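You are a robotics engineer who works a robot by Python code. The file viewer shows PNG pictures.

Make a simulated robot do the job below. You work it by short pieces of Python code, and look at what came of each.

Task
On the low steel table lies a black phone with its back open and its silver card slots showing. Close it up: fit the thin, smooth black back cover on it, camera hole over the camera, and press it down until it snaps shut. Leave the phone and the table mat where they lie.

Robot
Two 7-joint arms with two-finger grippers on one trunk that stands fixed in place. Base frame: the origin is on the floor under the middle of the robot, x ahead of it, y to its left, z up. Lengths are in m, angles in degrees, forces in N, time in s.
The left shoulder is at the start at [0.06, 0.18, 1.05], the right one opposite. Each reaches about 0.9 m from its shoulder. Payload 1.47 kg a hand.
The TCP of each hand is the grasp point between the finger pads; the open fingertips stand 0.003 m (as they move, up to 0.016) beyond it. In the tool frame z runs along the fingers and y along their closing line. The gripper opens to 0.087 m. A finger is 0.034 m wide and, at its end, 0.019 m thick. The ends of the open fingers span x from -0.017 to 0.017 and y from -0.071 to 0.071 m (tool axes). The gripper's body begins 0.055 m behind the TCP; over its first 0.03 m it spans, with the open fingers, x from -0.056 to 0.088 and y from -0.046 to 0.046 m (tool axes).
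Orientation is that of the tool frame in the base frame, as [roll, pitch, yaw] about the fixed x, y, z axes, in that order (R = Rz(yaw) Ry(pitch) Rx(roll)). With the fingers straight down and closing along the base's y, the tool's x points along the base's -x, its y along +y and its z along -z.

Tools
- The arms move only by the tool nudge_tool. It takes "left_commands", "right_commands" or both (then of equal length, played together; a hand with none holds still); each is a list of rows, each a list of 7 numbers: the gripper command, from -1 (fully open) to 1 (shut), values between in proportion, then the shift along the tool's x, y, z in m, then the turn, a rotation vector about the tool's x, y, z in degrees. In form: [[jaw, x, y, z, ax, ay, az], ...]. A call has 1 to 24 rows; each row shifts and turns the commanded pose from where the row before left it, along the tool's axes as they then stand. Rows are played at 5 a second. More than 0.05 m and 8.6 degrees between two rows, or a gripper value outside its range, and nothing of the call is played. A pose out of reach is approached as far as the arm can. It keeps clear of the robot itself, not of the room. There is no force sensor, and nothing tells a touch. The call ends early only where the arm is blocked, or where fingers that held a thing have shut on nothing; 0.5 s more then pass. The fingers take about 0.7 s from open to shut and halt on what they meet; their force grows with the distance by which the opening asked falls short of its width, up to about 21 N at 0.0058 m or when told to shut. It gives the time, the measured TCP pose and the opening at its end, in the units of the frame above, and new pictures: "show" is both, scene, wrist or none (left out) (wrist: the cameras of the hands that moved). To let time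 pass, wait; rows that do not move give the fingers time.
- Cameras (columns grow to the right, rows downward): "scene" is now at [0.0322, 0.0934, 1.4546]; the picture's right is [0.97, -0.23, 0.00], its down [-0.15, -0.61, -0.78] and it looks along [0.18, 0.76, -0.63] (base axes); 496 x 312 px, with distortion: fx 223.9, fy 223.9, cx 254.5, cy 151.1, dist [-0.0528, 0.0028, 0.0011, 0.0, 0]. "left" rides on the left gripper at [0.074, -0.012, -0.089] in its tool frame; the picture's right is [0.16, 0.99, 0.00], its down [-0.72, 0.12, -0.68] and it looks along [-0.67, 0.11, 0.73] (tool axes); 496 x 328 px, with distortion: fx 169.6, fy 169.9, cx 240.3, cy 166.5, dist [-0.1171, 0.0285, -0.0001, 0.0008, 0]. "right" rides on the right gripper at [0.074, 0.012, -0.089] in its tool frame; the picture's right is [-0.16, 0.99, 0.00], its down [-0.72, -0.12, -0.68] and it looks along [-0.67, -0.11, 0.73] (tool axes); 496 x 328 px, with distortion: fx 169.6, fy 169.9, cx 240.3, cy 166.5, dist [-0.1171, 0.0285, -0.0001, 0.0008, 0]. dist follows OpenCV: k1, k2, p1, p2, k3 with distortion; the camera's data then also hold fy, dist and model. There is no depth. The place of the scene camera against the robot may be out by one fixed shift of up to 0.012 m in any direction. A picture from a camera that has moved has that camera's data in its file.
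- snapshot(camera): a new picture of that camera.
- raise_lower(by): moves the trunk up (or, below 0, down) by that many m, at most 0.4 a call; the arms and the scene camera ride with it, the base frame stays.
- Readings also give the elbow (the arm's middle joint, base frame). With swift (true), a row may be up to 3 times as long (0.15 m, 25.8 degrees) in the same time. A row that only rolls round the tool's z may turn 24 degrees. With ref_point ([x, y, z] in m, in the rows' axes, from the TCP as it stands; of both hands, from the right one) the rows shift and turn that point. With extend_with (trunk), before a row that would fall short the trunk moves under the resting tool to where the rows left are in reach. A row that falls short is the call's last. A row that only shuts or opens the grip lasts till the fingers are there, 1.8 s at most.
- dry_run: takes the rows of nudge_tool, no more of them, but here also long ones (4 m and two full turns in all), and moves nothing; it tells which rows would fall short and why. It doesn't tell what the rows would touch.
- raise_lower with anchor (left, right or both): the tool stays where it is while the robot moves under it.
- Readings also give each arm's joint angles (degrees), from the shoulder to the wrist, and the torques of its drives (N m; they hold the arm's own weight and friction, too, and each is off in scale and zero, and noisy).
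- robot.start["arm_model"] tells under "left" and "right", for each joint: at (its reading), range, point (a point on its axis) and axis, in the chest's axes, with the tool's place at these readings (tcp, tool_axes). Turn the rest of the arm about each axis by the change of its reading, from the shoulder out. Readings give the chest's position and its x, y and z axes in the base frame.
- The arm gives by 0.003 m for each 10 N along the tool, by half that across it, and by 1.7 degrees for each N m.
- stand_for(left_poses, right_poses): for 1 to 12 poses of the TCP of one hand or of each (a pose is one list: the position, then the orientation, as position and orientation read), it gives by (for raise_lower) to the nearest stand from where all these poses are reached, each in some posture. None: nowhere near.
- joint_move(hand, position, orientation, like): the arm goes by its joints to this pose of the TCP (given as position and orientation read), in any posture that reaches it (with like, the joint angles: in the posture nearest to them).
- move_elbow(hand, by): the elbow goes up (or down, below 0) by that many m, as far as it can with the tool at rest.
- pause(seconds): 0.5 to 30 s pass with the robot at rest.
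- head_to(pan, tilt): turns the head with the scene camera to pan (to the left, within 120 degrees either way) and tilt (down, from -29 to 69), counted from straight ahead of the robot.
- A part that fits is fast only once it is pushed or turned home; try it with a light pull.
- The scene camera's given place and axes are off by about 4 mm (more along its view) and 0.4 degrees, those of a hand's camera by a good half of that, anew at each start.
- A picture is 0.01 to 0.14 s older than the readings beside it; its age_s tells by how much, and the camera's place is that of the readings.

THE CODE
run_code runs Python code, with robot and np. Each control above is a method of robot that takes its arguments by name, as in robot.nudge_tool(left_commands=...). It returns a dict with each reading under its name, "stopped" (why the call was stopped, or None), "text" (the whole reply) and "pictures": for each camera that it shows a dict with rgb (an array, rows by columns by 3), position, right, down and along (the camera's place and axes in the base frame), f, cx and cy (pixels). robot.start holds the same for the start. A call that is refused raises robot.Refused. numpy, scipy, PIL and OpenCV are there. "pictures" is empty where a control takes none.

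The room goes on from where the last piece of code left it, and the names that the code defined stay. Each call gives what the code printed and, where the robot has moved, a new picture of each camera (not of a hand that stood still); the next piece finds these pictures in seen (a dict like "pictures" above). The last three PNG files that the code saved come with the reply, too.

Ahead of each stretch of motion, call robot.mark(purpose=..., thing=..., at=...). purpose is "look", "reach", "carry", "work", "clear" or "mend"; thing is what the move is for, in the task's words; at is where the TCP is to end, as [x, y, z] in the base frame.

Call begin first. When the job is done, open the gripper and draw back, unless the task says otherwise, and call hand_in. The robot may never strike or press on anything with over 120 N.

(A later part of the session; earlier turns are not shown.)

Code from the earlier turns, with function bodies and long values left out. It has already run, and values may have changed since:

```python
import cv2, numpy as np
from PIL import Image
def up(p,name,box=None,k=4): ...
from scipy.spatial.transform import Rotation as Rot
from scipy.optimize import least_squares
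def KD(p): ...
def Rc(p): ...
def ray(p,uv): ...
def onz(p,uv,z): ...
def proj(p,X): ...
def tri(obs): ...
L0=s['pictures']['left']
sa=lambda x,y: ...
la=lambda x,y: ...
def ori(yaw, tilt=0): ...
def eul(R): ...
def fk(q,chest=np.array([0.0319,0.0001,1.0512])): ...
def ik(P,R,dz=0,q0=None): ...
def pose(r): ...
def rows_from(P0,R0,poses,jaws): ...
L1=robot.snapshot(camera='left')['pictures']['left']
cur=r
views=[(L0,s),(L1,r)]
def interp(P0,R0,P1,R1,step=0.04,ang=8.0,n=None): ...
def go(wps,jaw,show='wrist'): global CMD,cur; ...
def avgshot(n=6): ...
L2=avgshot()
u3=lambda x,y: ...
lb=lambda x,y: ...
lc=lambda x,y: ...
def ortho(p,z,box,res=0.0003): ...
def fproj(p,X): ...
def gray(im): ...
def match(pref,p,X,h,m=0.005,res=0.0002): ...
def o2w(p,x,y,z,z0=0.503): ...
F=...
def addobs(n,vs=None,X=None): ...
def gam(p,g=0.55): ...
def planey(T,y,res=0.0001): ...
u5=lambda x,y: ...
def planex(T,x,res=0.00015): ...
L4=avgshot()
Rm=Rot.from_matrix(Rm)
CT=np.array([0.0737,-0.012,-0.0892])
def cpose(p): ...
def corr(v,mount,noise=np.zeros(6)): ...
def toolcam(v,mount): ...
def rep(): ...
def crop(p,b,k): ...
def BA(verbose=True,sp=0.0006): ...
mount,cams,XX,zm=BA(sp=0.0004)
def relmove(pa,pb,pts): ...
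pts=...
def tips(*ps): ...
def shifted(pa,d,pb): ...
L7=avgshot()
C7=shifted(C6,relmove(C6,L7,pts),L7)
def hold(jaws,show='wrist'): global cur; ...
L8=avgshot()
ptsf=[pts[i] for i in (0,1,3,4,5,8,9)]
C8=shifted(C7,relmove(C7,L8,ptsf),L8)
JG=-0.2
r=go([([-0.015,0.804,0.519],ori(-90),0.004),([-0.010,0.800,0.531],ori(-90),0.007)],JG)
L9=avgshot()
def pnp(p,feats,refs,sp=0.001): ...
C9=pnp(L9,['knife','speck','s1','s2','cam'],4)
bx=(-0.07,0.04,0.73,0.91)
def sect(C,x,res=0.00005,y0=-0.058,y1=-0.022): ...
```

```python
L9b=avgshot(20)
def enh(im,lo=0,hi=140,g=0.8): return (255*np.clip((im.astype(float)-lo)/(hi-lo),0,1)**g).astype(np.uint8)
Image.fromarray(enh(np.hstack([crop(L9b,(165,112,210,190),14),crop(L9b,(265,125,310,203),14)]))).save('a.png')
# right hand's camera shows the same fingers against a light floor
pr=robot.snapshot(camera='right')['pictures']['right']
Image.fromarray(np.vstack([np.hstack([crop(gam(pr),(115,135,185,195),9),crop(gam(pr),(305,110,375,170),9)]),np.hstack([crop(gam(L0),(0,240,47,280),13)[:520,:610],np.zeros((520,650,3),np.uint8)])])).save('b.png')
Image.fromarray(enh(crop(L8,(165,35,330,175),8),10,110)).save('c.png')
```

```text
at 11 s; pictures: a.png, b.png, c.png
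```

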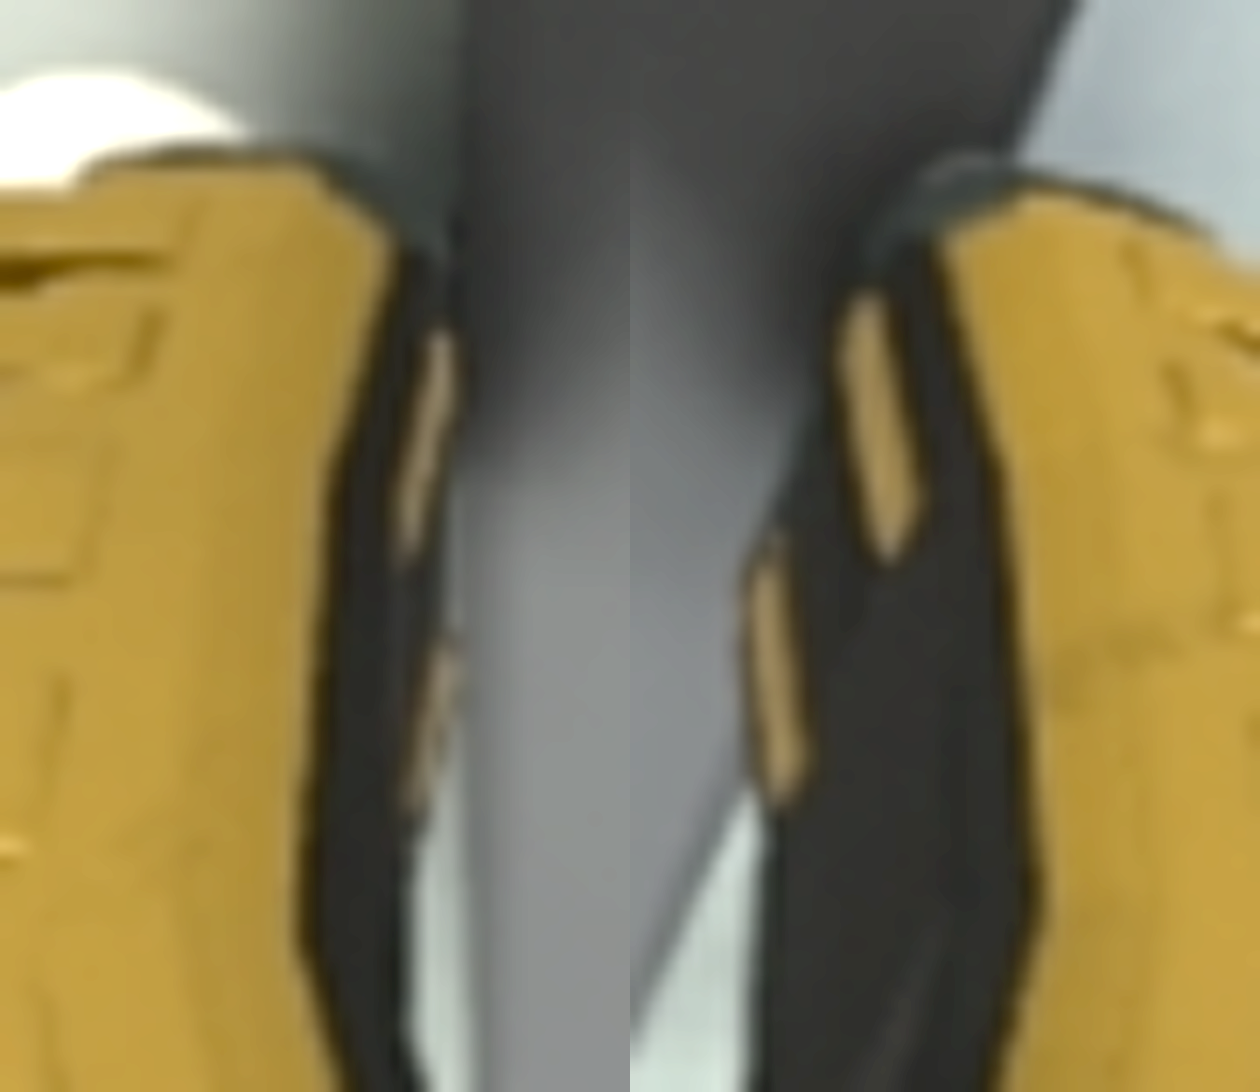

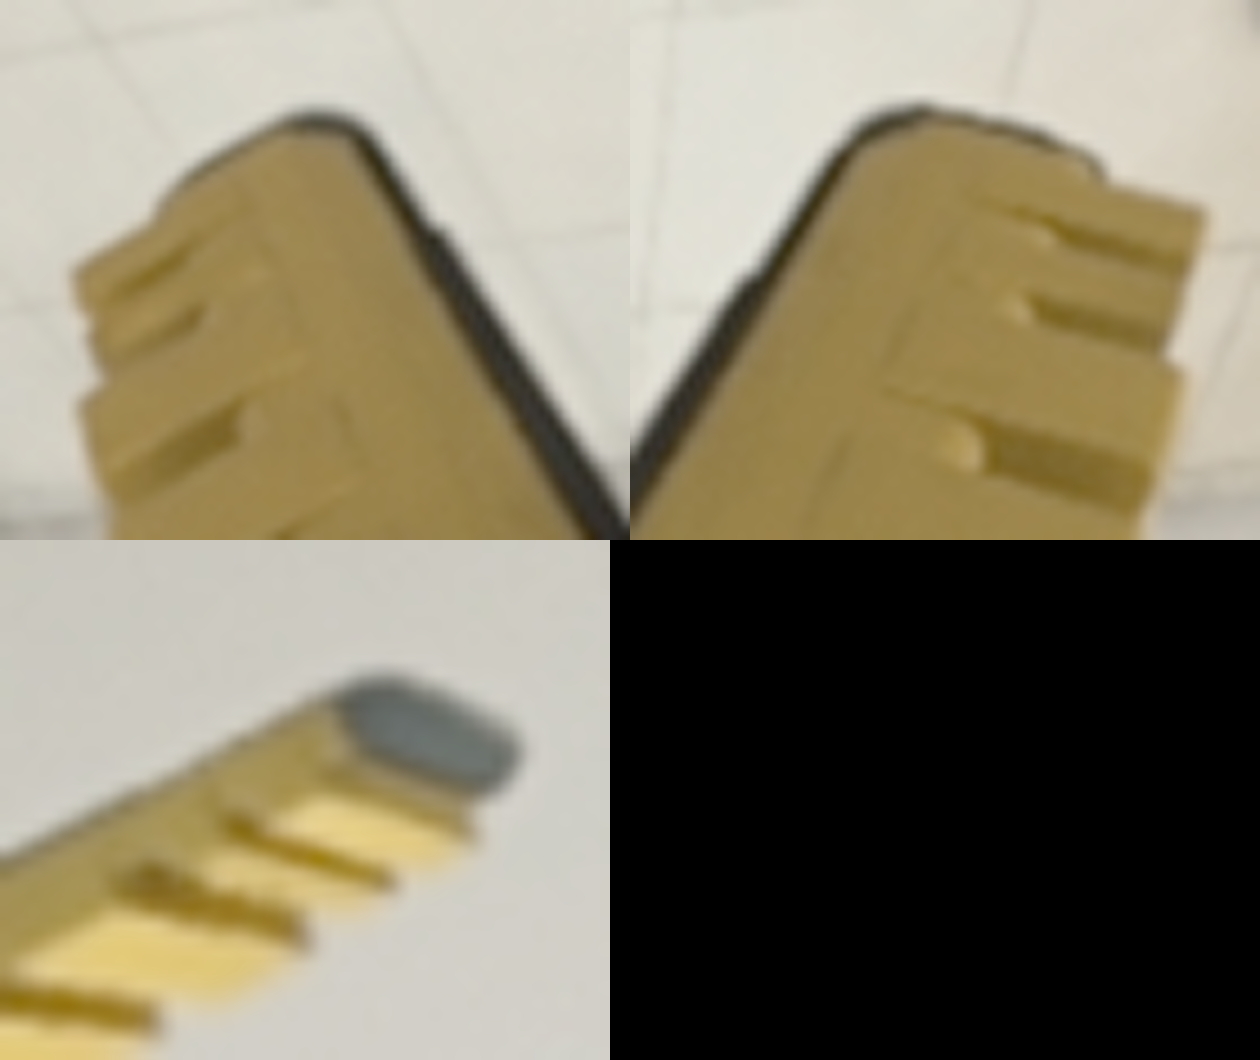

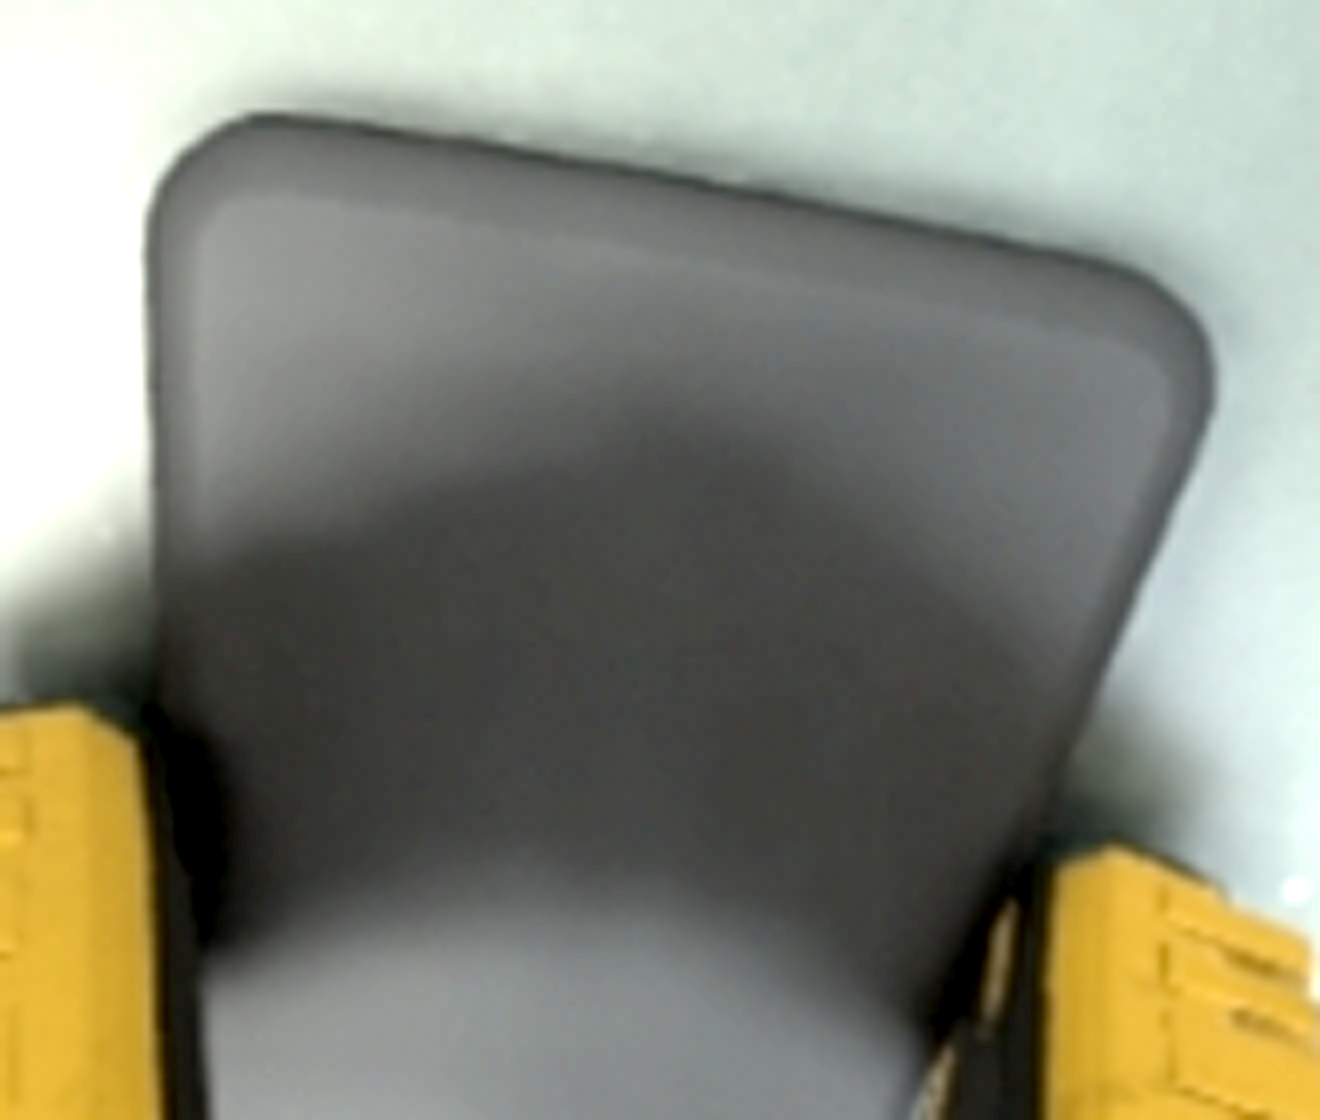

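```python
robot.mark(purpose="mend",thing="back cover",at=[-0.0143,0.808,0.512])
CMD=[np.array([-0.0099,0.7997,0.5295]),Rot.from_euler('xyz',[-179.8,0.05,-90.03],degrees=True)]
r=go([([-0.0143,0.808,0.525],ori(-90),0.003),([-0.0143,0.808,0.5117],ori(-90),0.004)],lambda n:[-0.45]+[-0.6]*(n-1))
L10=avgshot();views[-1]=(L10,r);rep()
C10=shifted(C7,relmove(C7,L10,ptsf),L10)
tips(L7,L10)
```

```text
8 rows None 13.0 [-0.0147, 0.8066, 0.5132] [-179.8, 0.1, -90.0] 0.0709 [92.7, 82.5, -15.8, 27.5, 21.2, 51.3, -12.6] [0.1, -25.43, -0.96, -6.83, -0.09, 0.05, 0.12] [0.0301, 0.0002, 1.0025]
cam [-0.0149  0.8071  0.5114] [-179.71    0.02  -89.97] fk [-0.0157  0.8074  0.5123] cmd [-0.0143  0.808   0.5117]
n 7 shift mm [-0.9712  2.2691 -0.4522] turn [ 0.1298 -0.1197 -0.0214] rms 1.908798523283622
at 13 s; pictures: scene, left, b.png
```

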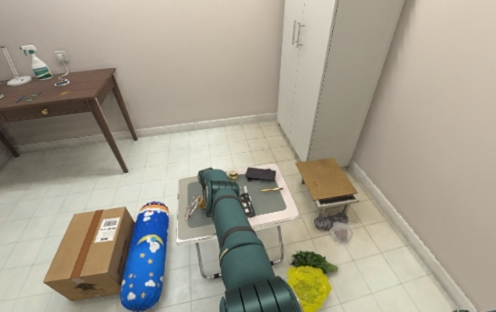

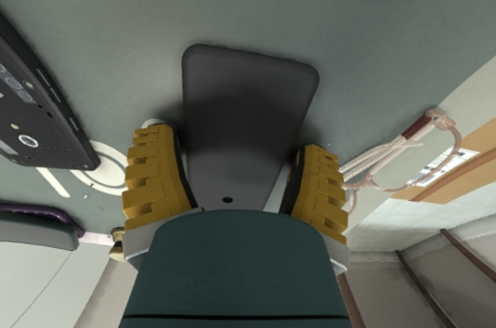

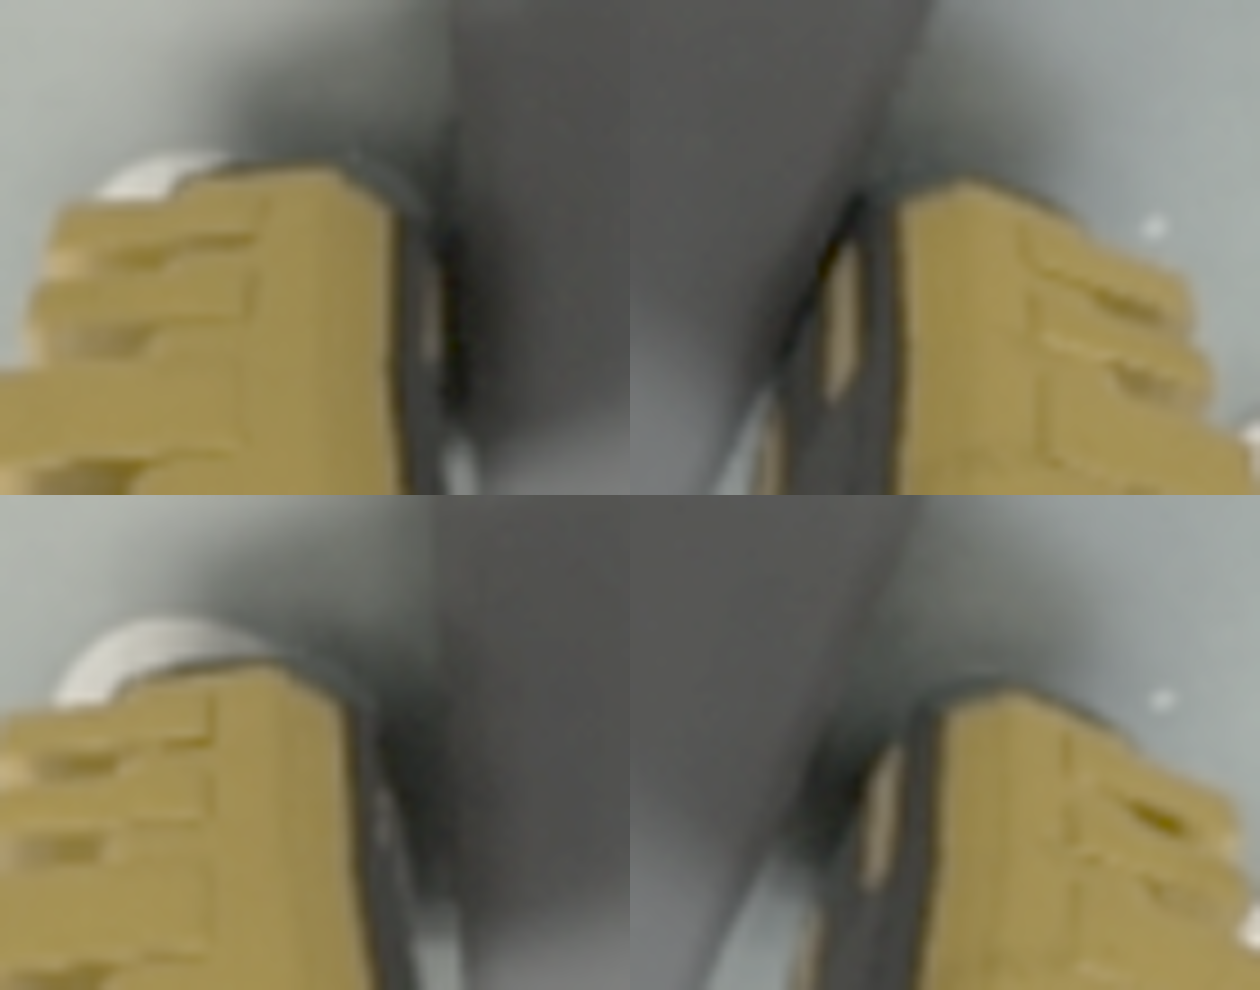

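```python
r=go([([-0.0140,0.808,0.5094],ori(-90),0.002)],-0.6)
L11=avgshot();views[-1]=(L11,r);rep()
ptsf=[pts[i] for i in (0,1,3,4,8,9)]
C11=shifted(C10,relmove(C10,L11,ptsf+[pts[2],pts[6],pts[7]]),L11)
tips(L10,L11)
```

```text
2 rows None 13.5 [-0.0157, 0.8059, 0.5117] [-179.9, 0.2, -89.9] 0.0713 [92.7, 83.0, -15.9, 26.6, 21.1, 51.7, -12.2] [-0.23, -23.69, -1.08, -6.6, -0.15, 0.08, 0.14] [0.0301, -0.0002, 1.0025]
cam [-0.0151  0.8069  0.5098] [-179.97    0.09  -89.97] fk [-0.0148  0.8072  0.5111] cmd [-0.014   0.808   0.5094]
n 9 shift mm [ 0.3534  0.1087 -0.8846] turn [-0.0103  0.0404  0.0442] rms 0.674123933975237
at 13 s; pictures: scene, b.png
```

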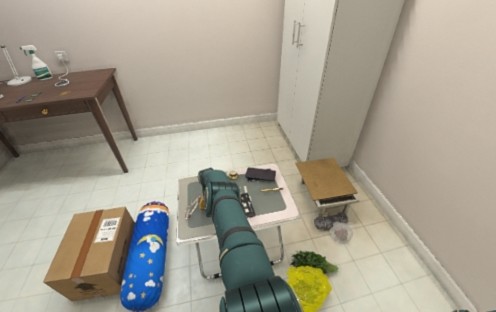

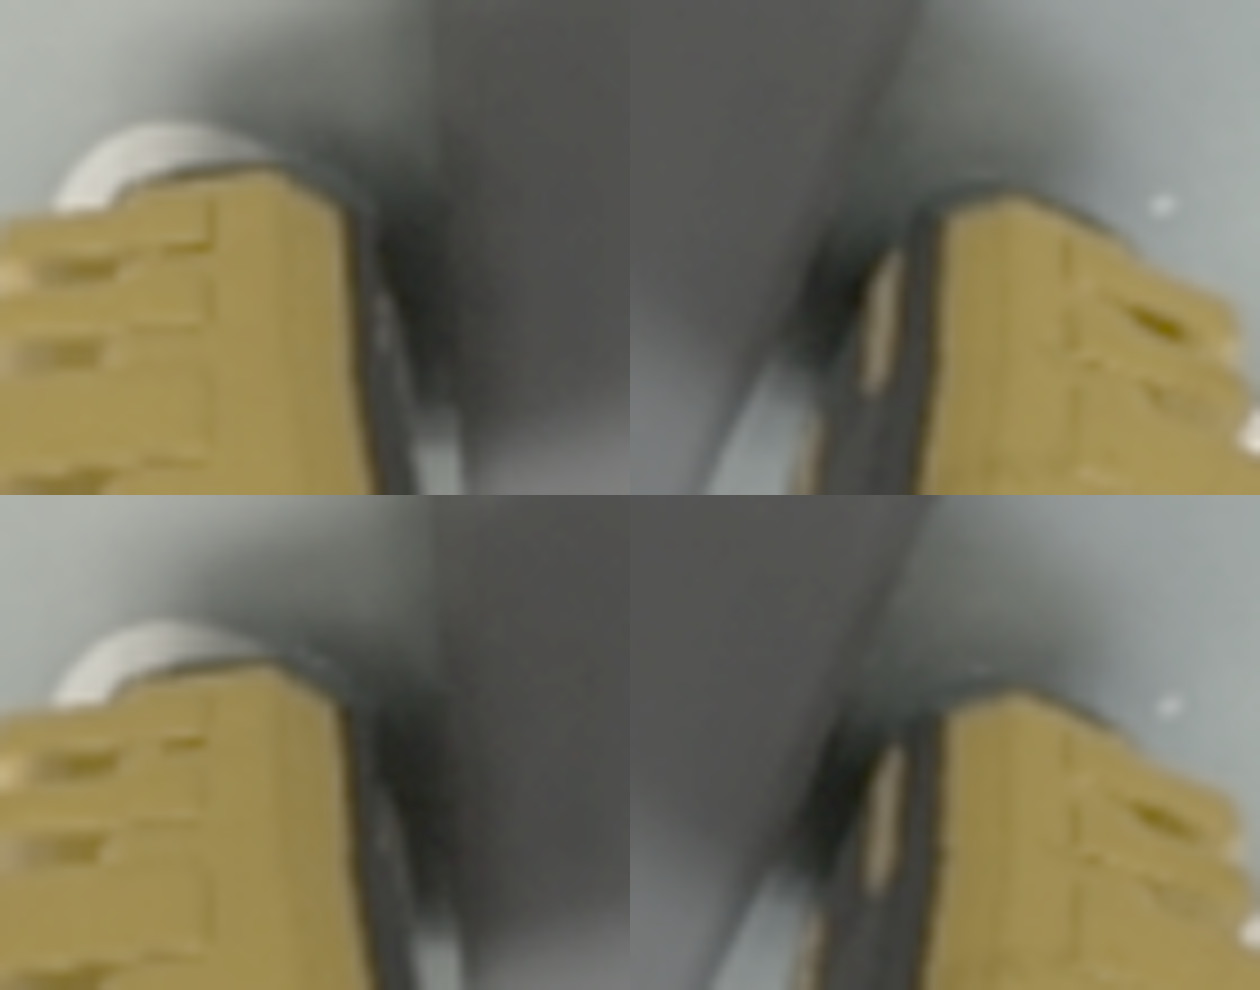

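```python
JG=-0.34
r=go([([-0.0140,0.808,0.5120],ori(-90),0.0009)],lambda n:list(np.linspace(-0.6,JG,n+1)[1:]))
L12=avgshot();views[-1]=(L12,r);rep()
C12=shifted(C11,relmove(C11,L12,ptsf),L12)
tips(L8,L12)
```

```text
3 rows stopped in row 1 (left hand): the held thing left the tool; the commanded pose is now the measured one 15.0 [-0.0153, 0.8075, 0.5132] [-179.9, 0.2, -89.9] 0.0642 [92.6, 82.5, -15.9, 27.4, 21.1, 51.5, -12.3] [-0.32, -23.71, -1.14, -6.86, -0.07, 0.21, 0.16] [0.0301, 0.0001, 1.0025]
cam [-0.0155  0.8086  0.5119] [-179.96    0.11  -89.83] fk [-0.0149  0.8074  0.5128] cmd [-0.014  0.808  0.512]
n 6 shift mm [-0.1836  0.4369  1.8838] turn [0.048  0.0623 0.0249] rms 2.924435241572982
at 15 s; pictures: scene, left, b.png
```

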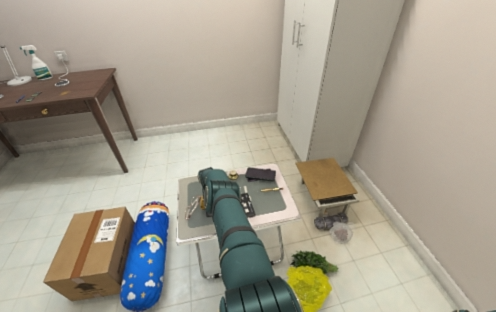

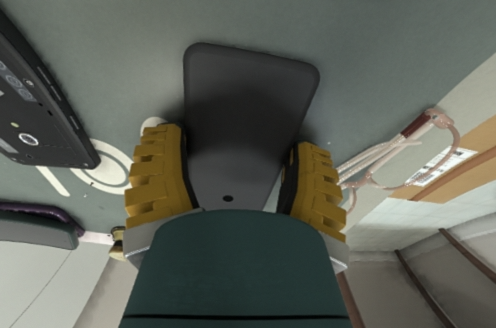

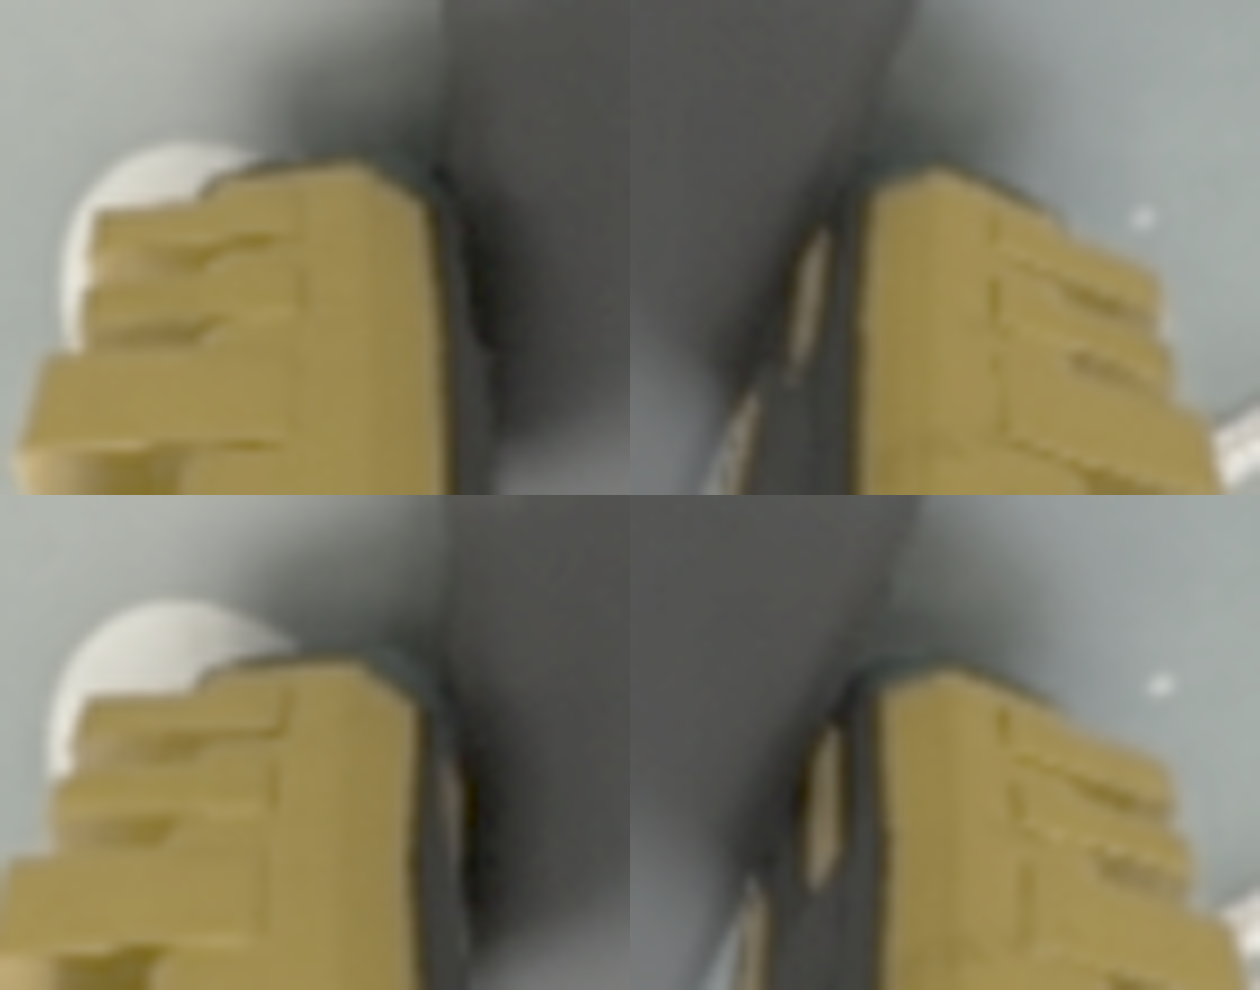

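```python
CMD=[np.array([-0.0149,0.8075,0.5127]),Rot.from_euler('xyz',[-179.93,0.15,-89.9],degrees=True)]
r=hold([JG])
L13=avgshot();views[-1]=(L13,r);rep()
r=go([([-0.0149,0.8075,0.520],CMD[1],0.002)],JG)
L14=avgshot();views[-1]=(L14,r);rep()
tips(L13,L14)
Image.fromarray(np.hstack([crop(gam(p),(150,30,340,215),4) for p in (L13,L14)])).save('a.png')
```

```text
None 15.8 [-0.0153, 0.8076, 0.5136] [-179.9, 0.2, -89.9] 0.0614 [92.6, 82.4, -15.9, 27.4, 21.1, 51.5, -12.4] [-0.01, -24.51, -0.98, -6.63, -0.09, -0.16, 0.12]
cam [-0.0155  0.8087  0.5123] [-179.95    0.11  -89.83] fk [-0.0149  0.8081  0.5139] cmd [-0.0149  0.8075  0.5127]
4 rows stopped in row 4 (left hand): the held thing left the tool; the commanded pose is now the measured one 17.0 [-0.0159, 0.8069, 0.5202] [-179.9, 0.2, -89.9] 0.0572 [92.4, 80.5, -15.6, 30.4, 21.2, 50.4, -13.1] [-0.09, -24.8, -1.09, -6.87, -0.12, 0.19, 0.17] [0.0301, 0.0002, 1.0025]
cam [-0.0148  0.8089  0.52  ] [-179.79    0.22  -89.86] fk [-0.0158  0.8087  0.5205] cmd [-0.0149  0.8075  0.52  ]
at 17 s; pictures: scene, left, b.png, a.png
```

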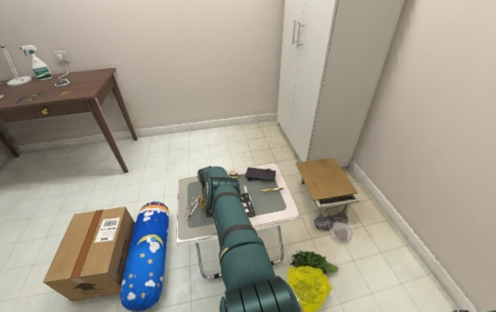

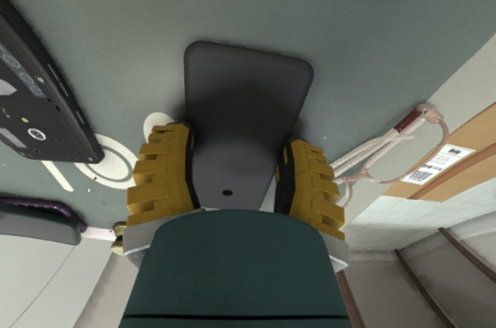

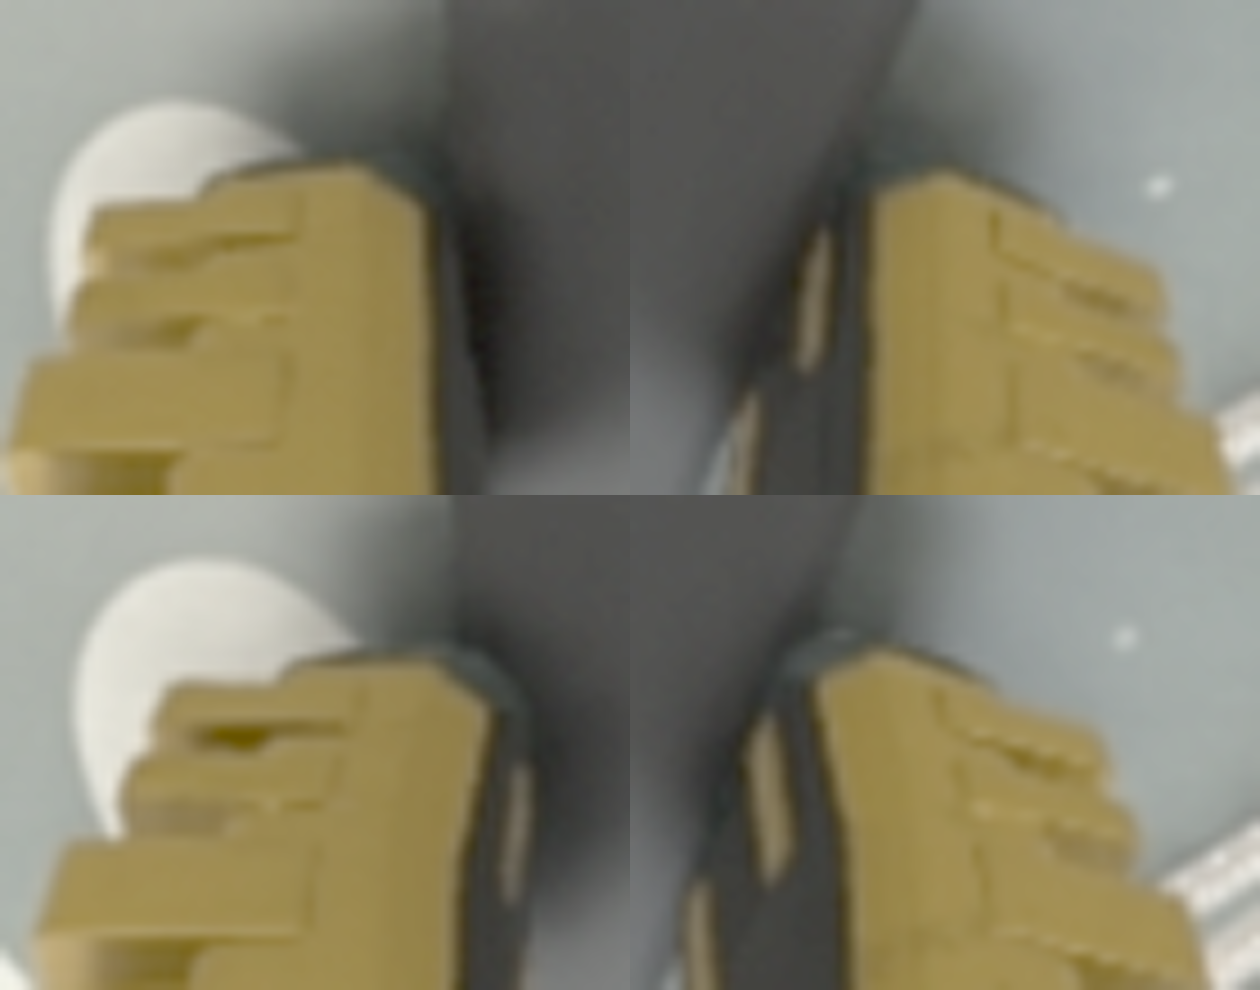

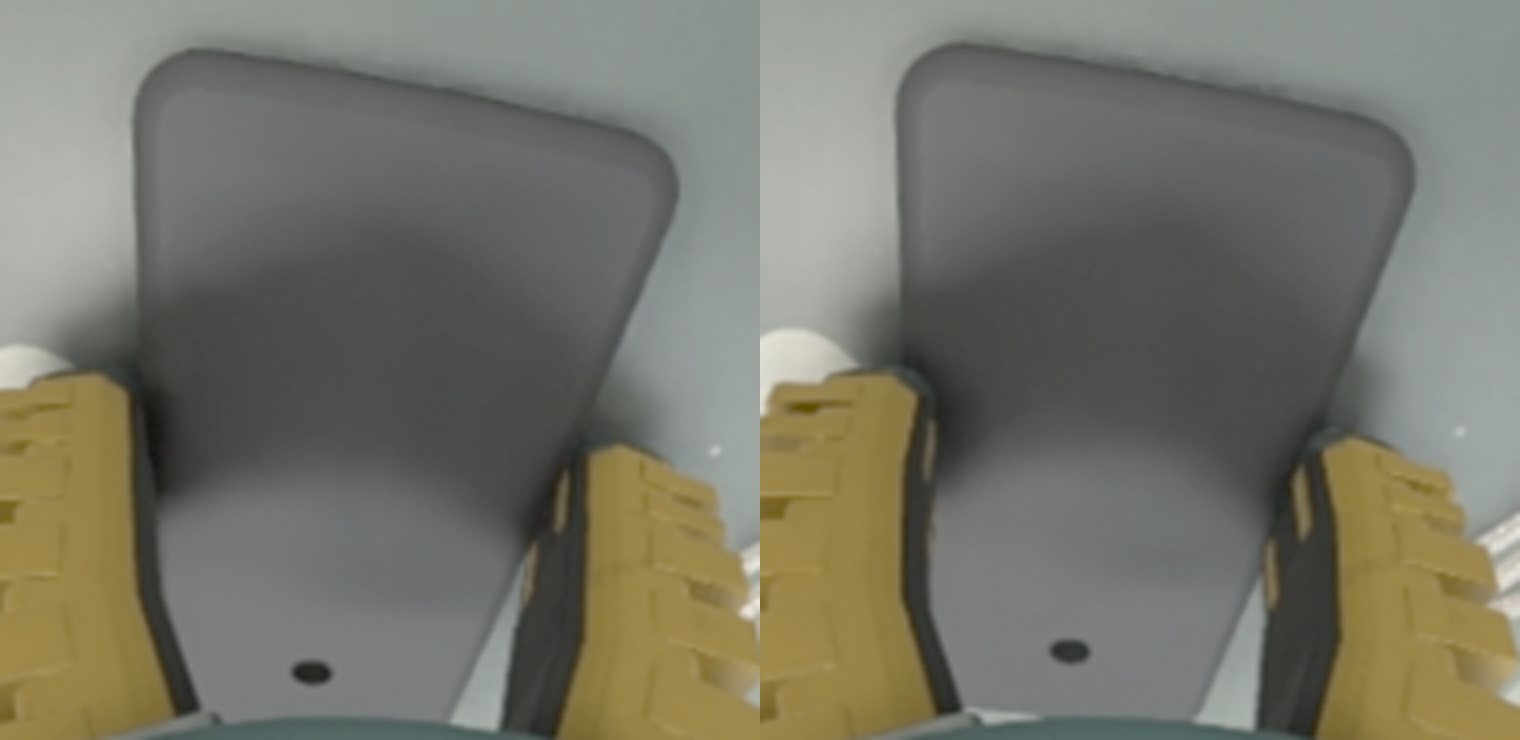

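```python
bx=(-0.12,0.16,0.58,0.72)
def grid(im,bx,res,st=0.01):
    im=im.copy()
    for y in np.arange(np.ceil(bx[2]/st)*st,bx[3],st):
        c=int(round((bx[3]-y)/res));cv2.line(im,(0,c),(25,c),(255,0,0),1);cv2.putText(im,f'{y:.2f}',(28,c+4),0,0.4,(255,0,0))
    for x in np.arange(np.ceil(bx[0]/0.02)*0.02,bx[1],0.02):
        c=int(round((x-bx[0])/res));cv2.line(im,(c,0),(c,15),(255,0,0),1);cv2.putText(im,f'{x:.2f}',(c-15,28),0,0.4,(255,0,0))
    return im
Image.fromarray(np.vstack([grid(ortho(cams[v],zm,bx,0.00025),bx,0.00025) for v in (1,2)])).save('a.png')
up(L2,'b.png',(170,0,460,100),5)
up(L1,'c.png',(220,0,340,200),6)
```

```text
at 17 s; pictures: a.png, b.png, c.png
```

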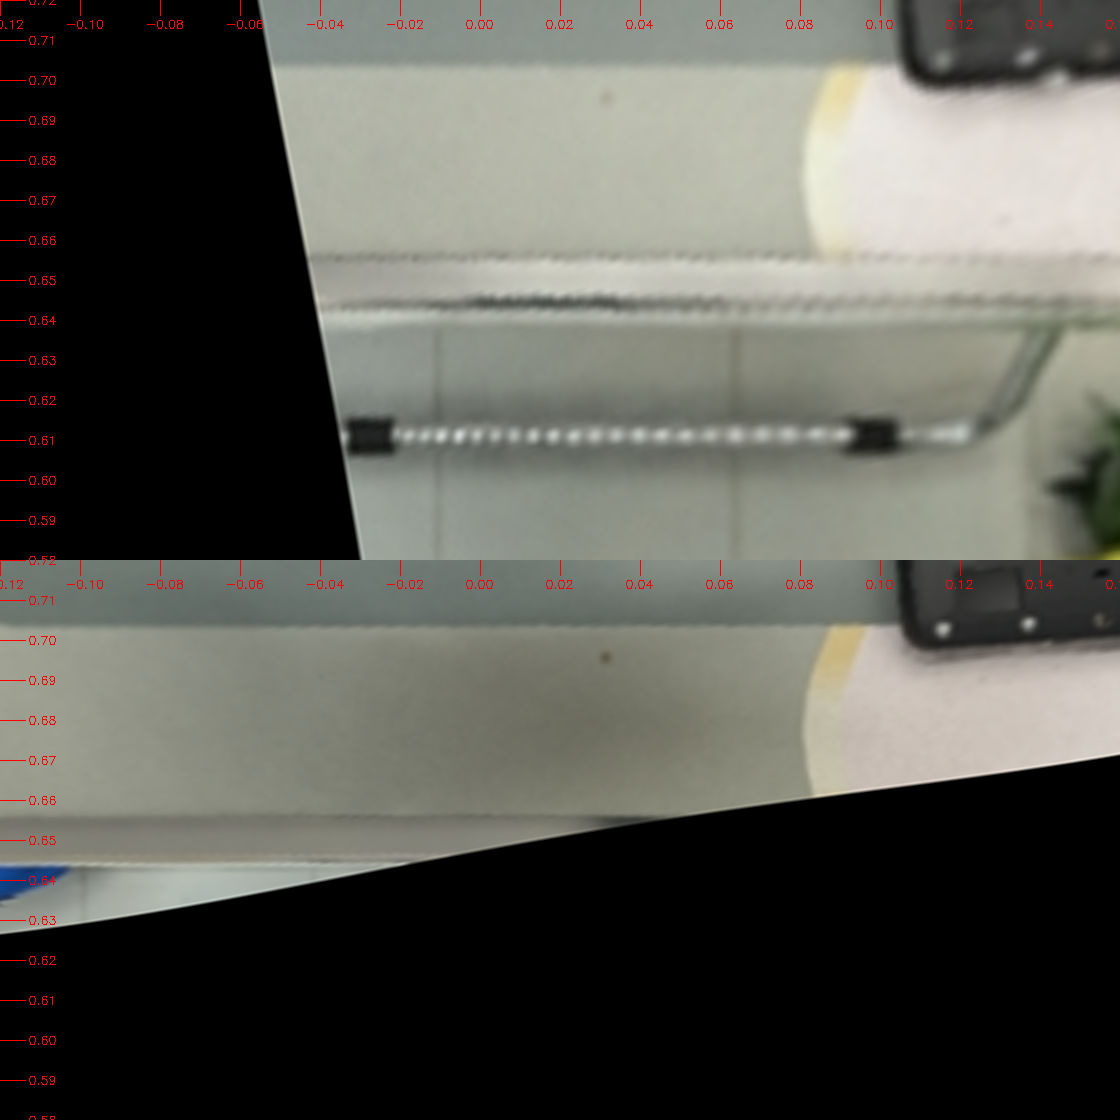

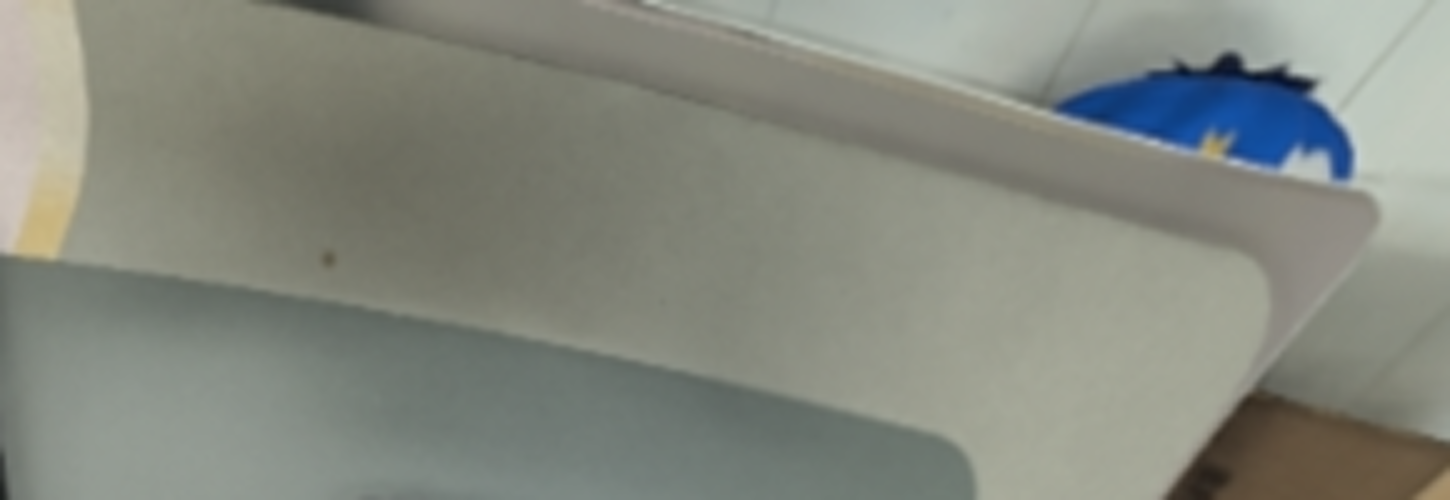

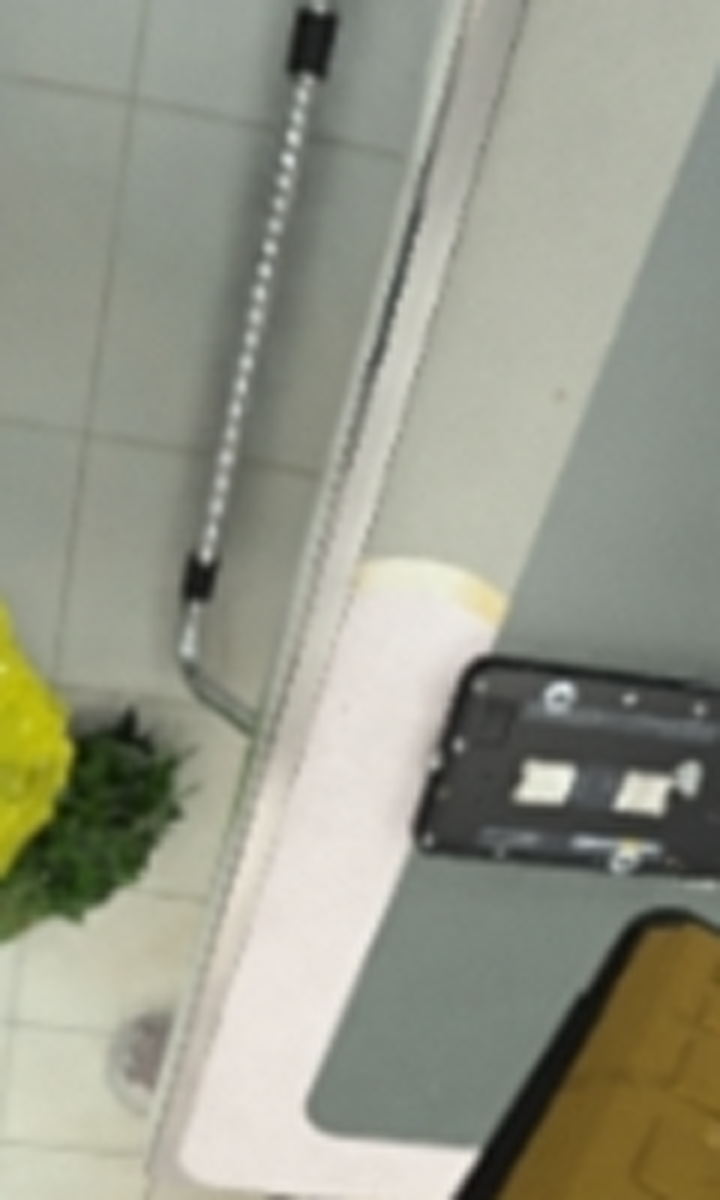

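```python
def tcp_of(C):
    R=Rot.from_matrix(Rc(C))*(Rot.from_rotvec(mount[3:])*Rm).inv()
    return C['position']-R.apply(CT+mount[:3]),R
def say(C):
    P,R=tcp_of(C);print('TCP',P,R.as_euler('xyz',degrees=True).round(2));return P,R
C14=pnp(L14,['knife','speck','s1','cam'],4)
for c in (C7,C11,C12): say(c)
P,R=say(C14)
print('hole now',onz(C14,match(cams[5],C14,XX['hole'],0.009)[0],XX['hole'][2]),XX['hole'])
CMD=[P,R]
r=go([([-0.0147,0.811,0.5195],ori(-90),0.0015),([-0.0147,0.811,0.5131],ori(-90),0.0025)],-0.54)
L15=avgshot();views[-1]=(L15,r);rep()
C15=pnp(L15,['knife','s1','cam','hole'],5);say(C15)
tips(L7,L15)
```

```text
['knife', 'speck', 's1', 'cam'] shift [-0.7837 -1.1908 -0.3135] [-0.042   0.1845 -0.0731] res px [-0.05 -0.04  0.01  0.04 -0.04 -0.03  0.12  0.02]
TCP [-0.0144  0.8044  0.5124] [-179.91   -0.19  -90.07]
TCP [-0.0149  0.8069  0.5112] [-179.83   -0.07  -90.04]
TCP [-0.0152  0.8075  0.5132] [-179.89   -0.02  -90.02]
TCP [-0.0157  0.8077  0.5197] [-179.98    0.18  -89.94]
hole now [[-0.0137  0.8646  0.5058]] [-0.0139  0.8643  0.5058]
6 rows None 18.5 [-0.0157, 0.8109, 0.5133] [-179.9, 0.1, -89.9] 0.0689 [93.2, 84.5, -16.1, 22.7, 20.8, 53.9, -11.4] [-0.18, -25.63, -0.64, -6.84, -0.07, 0.03, 0.1] [0.03, 0.0003, 1.0025]
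cam [-0.0141  0.8117  0.5129] [-179.79    0.03  -89.92] fk [-0.0156  0.8117  0.5135] cmd [-0.0147  0.811   0.5131]
['knife', 's1', 'cam', 'hole'] shift [-0.8127 -0.4551  0.0731] [ 0.0016  0.0769 -0.0386] res px [ 0.03  0.    0.01  0.05 -0.03 -0.16  0.02  0.05]
TCP [-0.015   0.8113  0.513 ] [-179.87    0.03  -89.96]
at 18 s; pictures: scene, left, b.png
```

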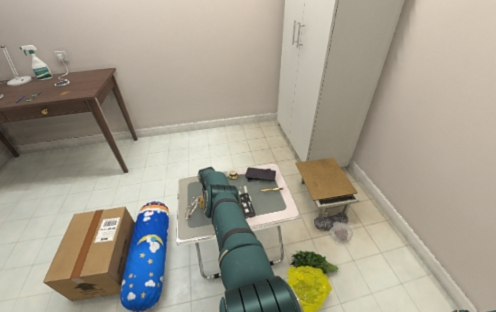

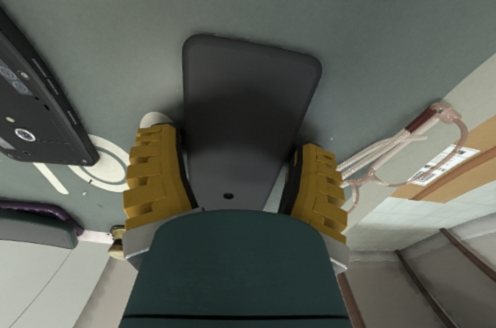

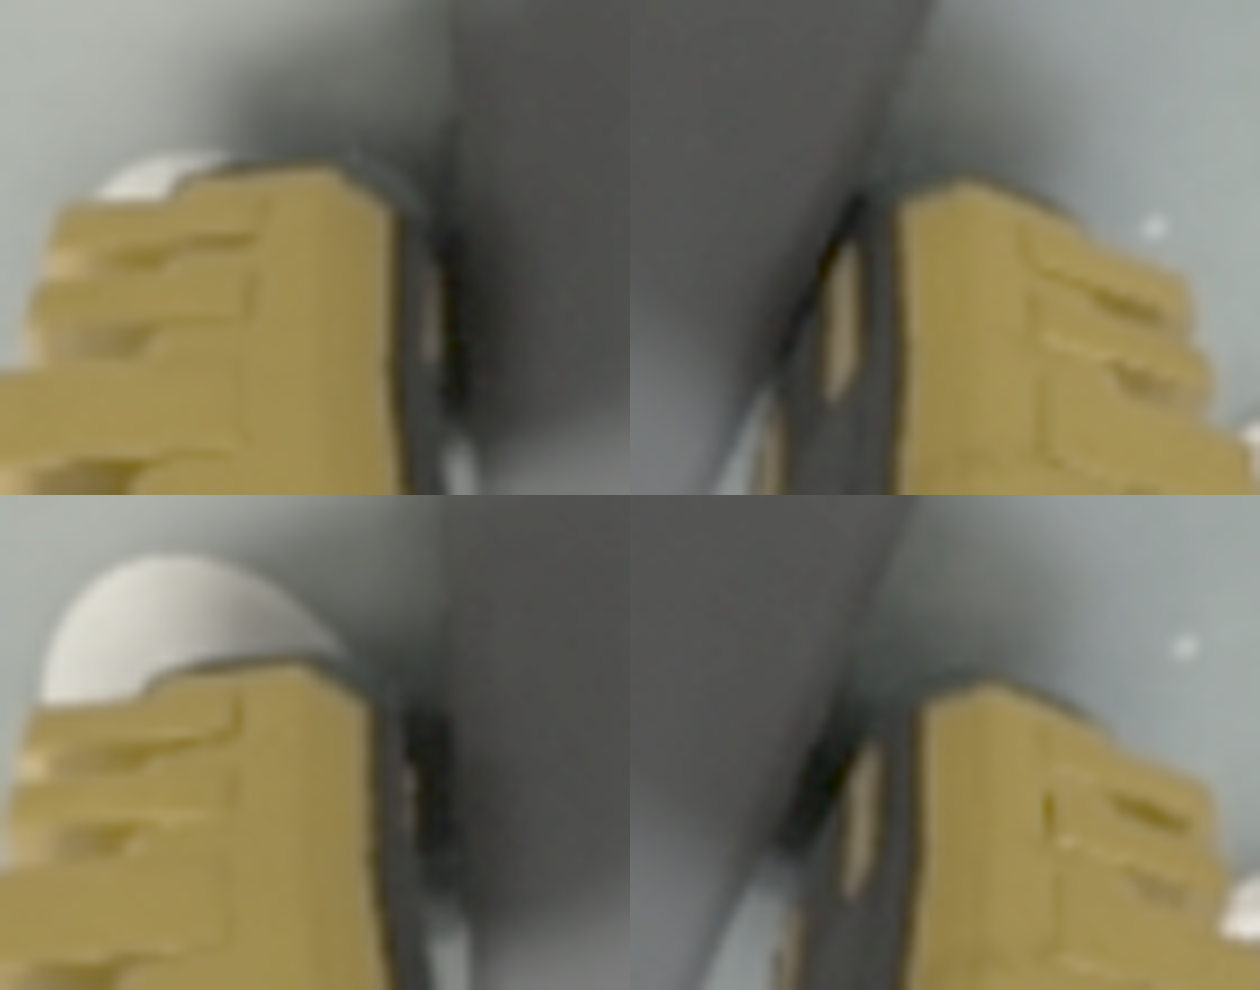

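```python
JG=-0.41
r=hold([JG])
L16=avgshot();views[-1]=(L16,r);rep()
C16=pnp(L16,['knife','s1','cam','hole'],5);say(C16)
tips(L12,L16)
```

```text
None 19.4 [-0.0155, 0.8123, 0.5139] [-179.8, 0.2, -89.9] 0.0629 [93.2, 84.4, -16.1, 22.8, 20.9, 53.9, -11.4] [-0.26, -24.7, -1.18, -7.04, -0.14, 0.09, 0.19]
cam [-0.0149  0.8125  0.5136] [-179.89    0.06  -89.99] fk [-0.0154  0.8118  0.5141] cmd [-0.0147  0.811   0.5131]
['knife', 's1', 'cam', 'hole'] shift [ 0.0885 -1.0586  0.2677] [-0.0084 -0.0226  0.0588] res px [-0.02  0.08 -0.05  0.03  0.08 -0.07  0.01 -0.03]
TCP [-0.0149  0.8114  0.5138] [-179.87    0.05  -89.93]
at 19 s; pictures: scene, left, b.png
```

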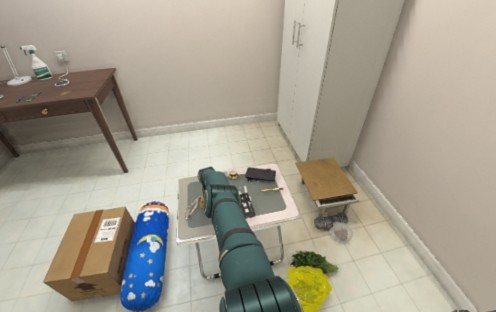

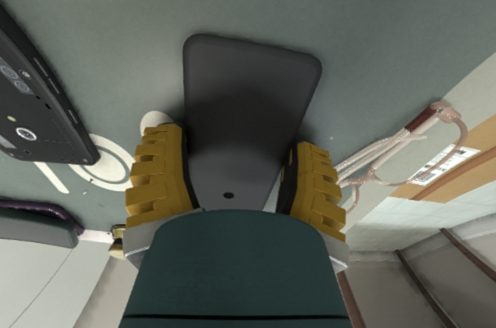

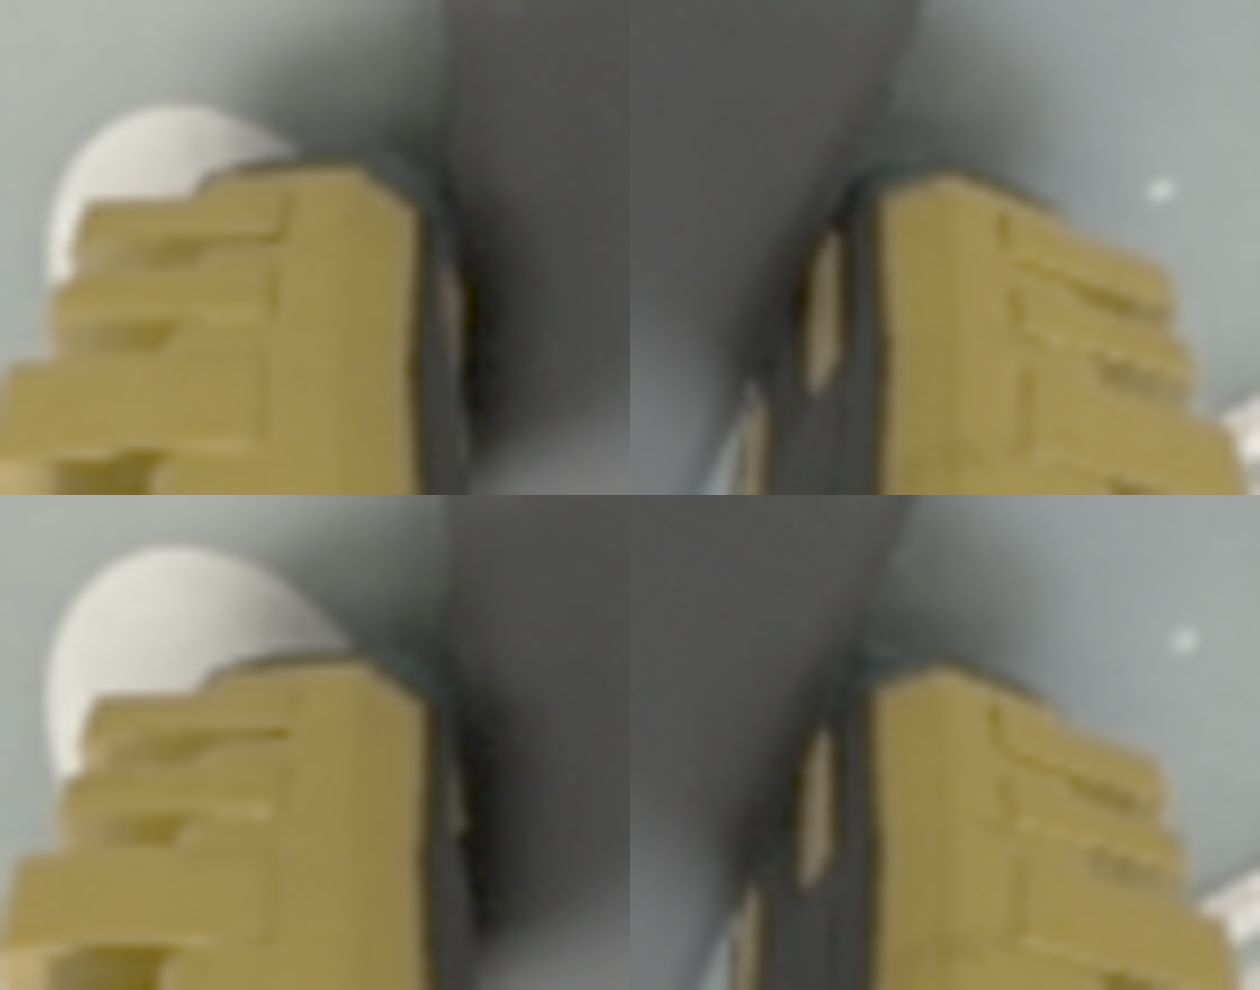

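```python
r=go([([-0.0147,0.811,0.5175],ori(-90),0.0015)],JG)
L17=avgshot();views[-1]=(L17,r);rep()
C17=pnp(L17,['knife','s1','cam','speck'],5);say(C17)
def covshift(Ca,Lb,pl):
    for X,h in pl:
        u,c=match(Ca,dict(Ca,rgb=Lb['rgb']),X,h,m=0.008);print('px shift',u-fproj(Ca,X)[0],c)
covshift(C16,L17,[pts[2],pts[6],pts[7]])
tips(L16,L17)
Image.fromarray(np.hstack([crop(gam(p),(150,20,340,215),4) for p in (L16,L17)])).save('a.png')
```

```text
3 rows None 20.4 [-0.0156, 0.8113, 0.5171] [-179.8, 0.1, -89.9] 0.0618 [92.9, 83.1, -16.0, 25.0, 20.9, 53.1, -11.9] [-0.35, -25.08, -0.87, -7.21, -0.05, 0.09, 0.12] [0.0301, 0.0002, 1.0025]
cam [-0.0154  0.8104  0.5175] [-179.85    0.01  -89.88] fk [-0.0151  0.8121  0.5178] cmd [-0.0147  0.811   0.5175]
['knife', 's1', 'cam'] shift [ 0.4843  0.8226 -0.9589] [ 0.003   0.0018 -0.0354] res px [-0.05 -0.03 -0.    0.    0.03  0.01]
TCP [-0.0149  0.8112  0.5165] [-179.85    0.02  -89.91]
px shift [-0.0289 -2.2505] 0.9964573
px shift [-2.6459 -0.3844] 0.998947
px shift [1.5205 0.2069] 0.9993704
at 20 s; pictures: scene, left, b.png, a.png
```

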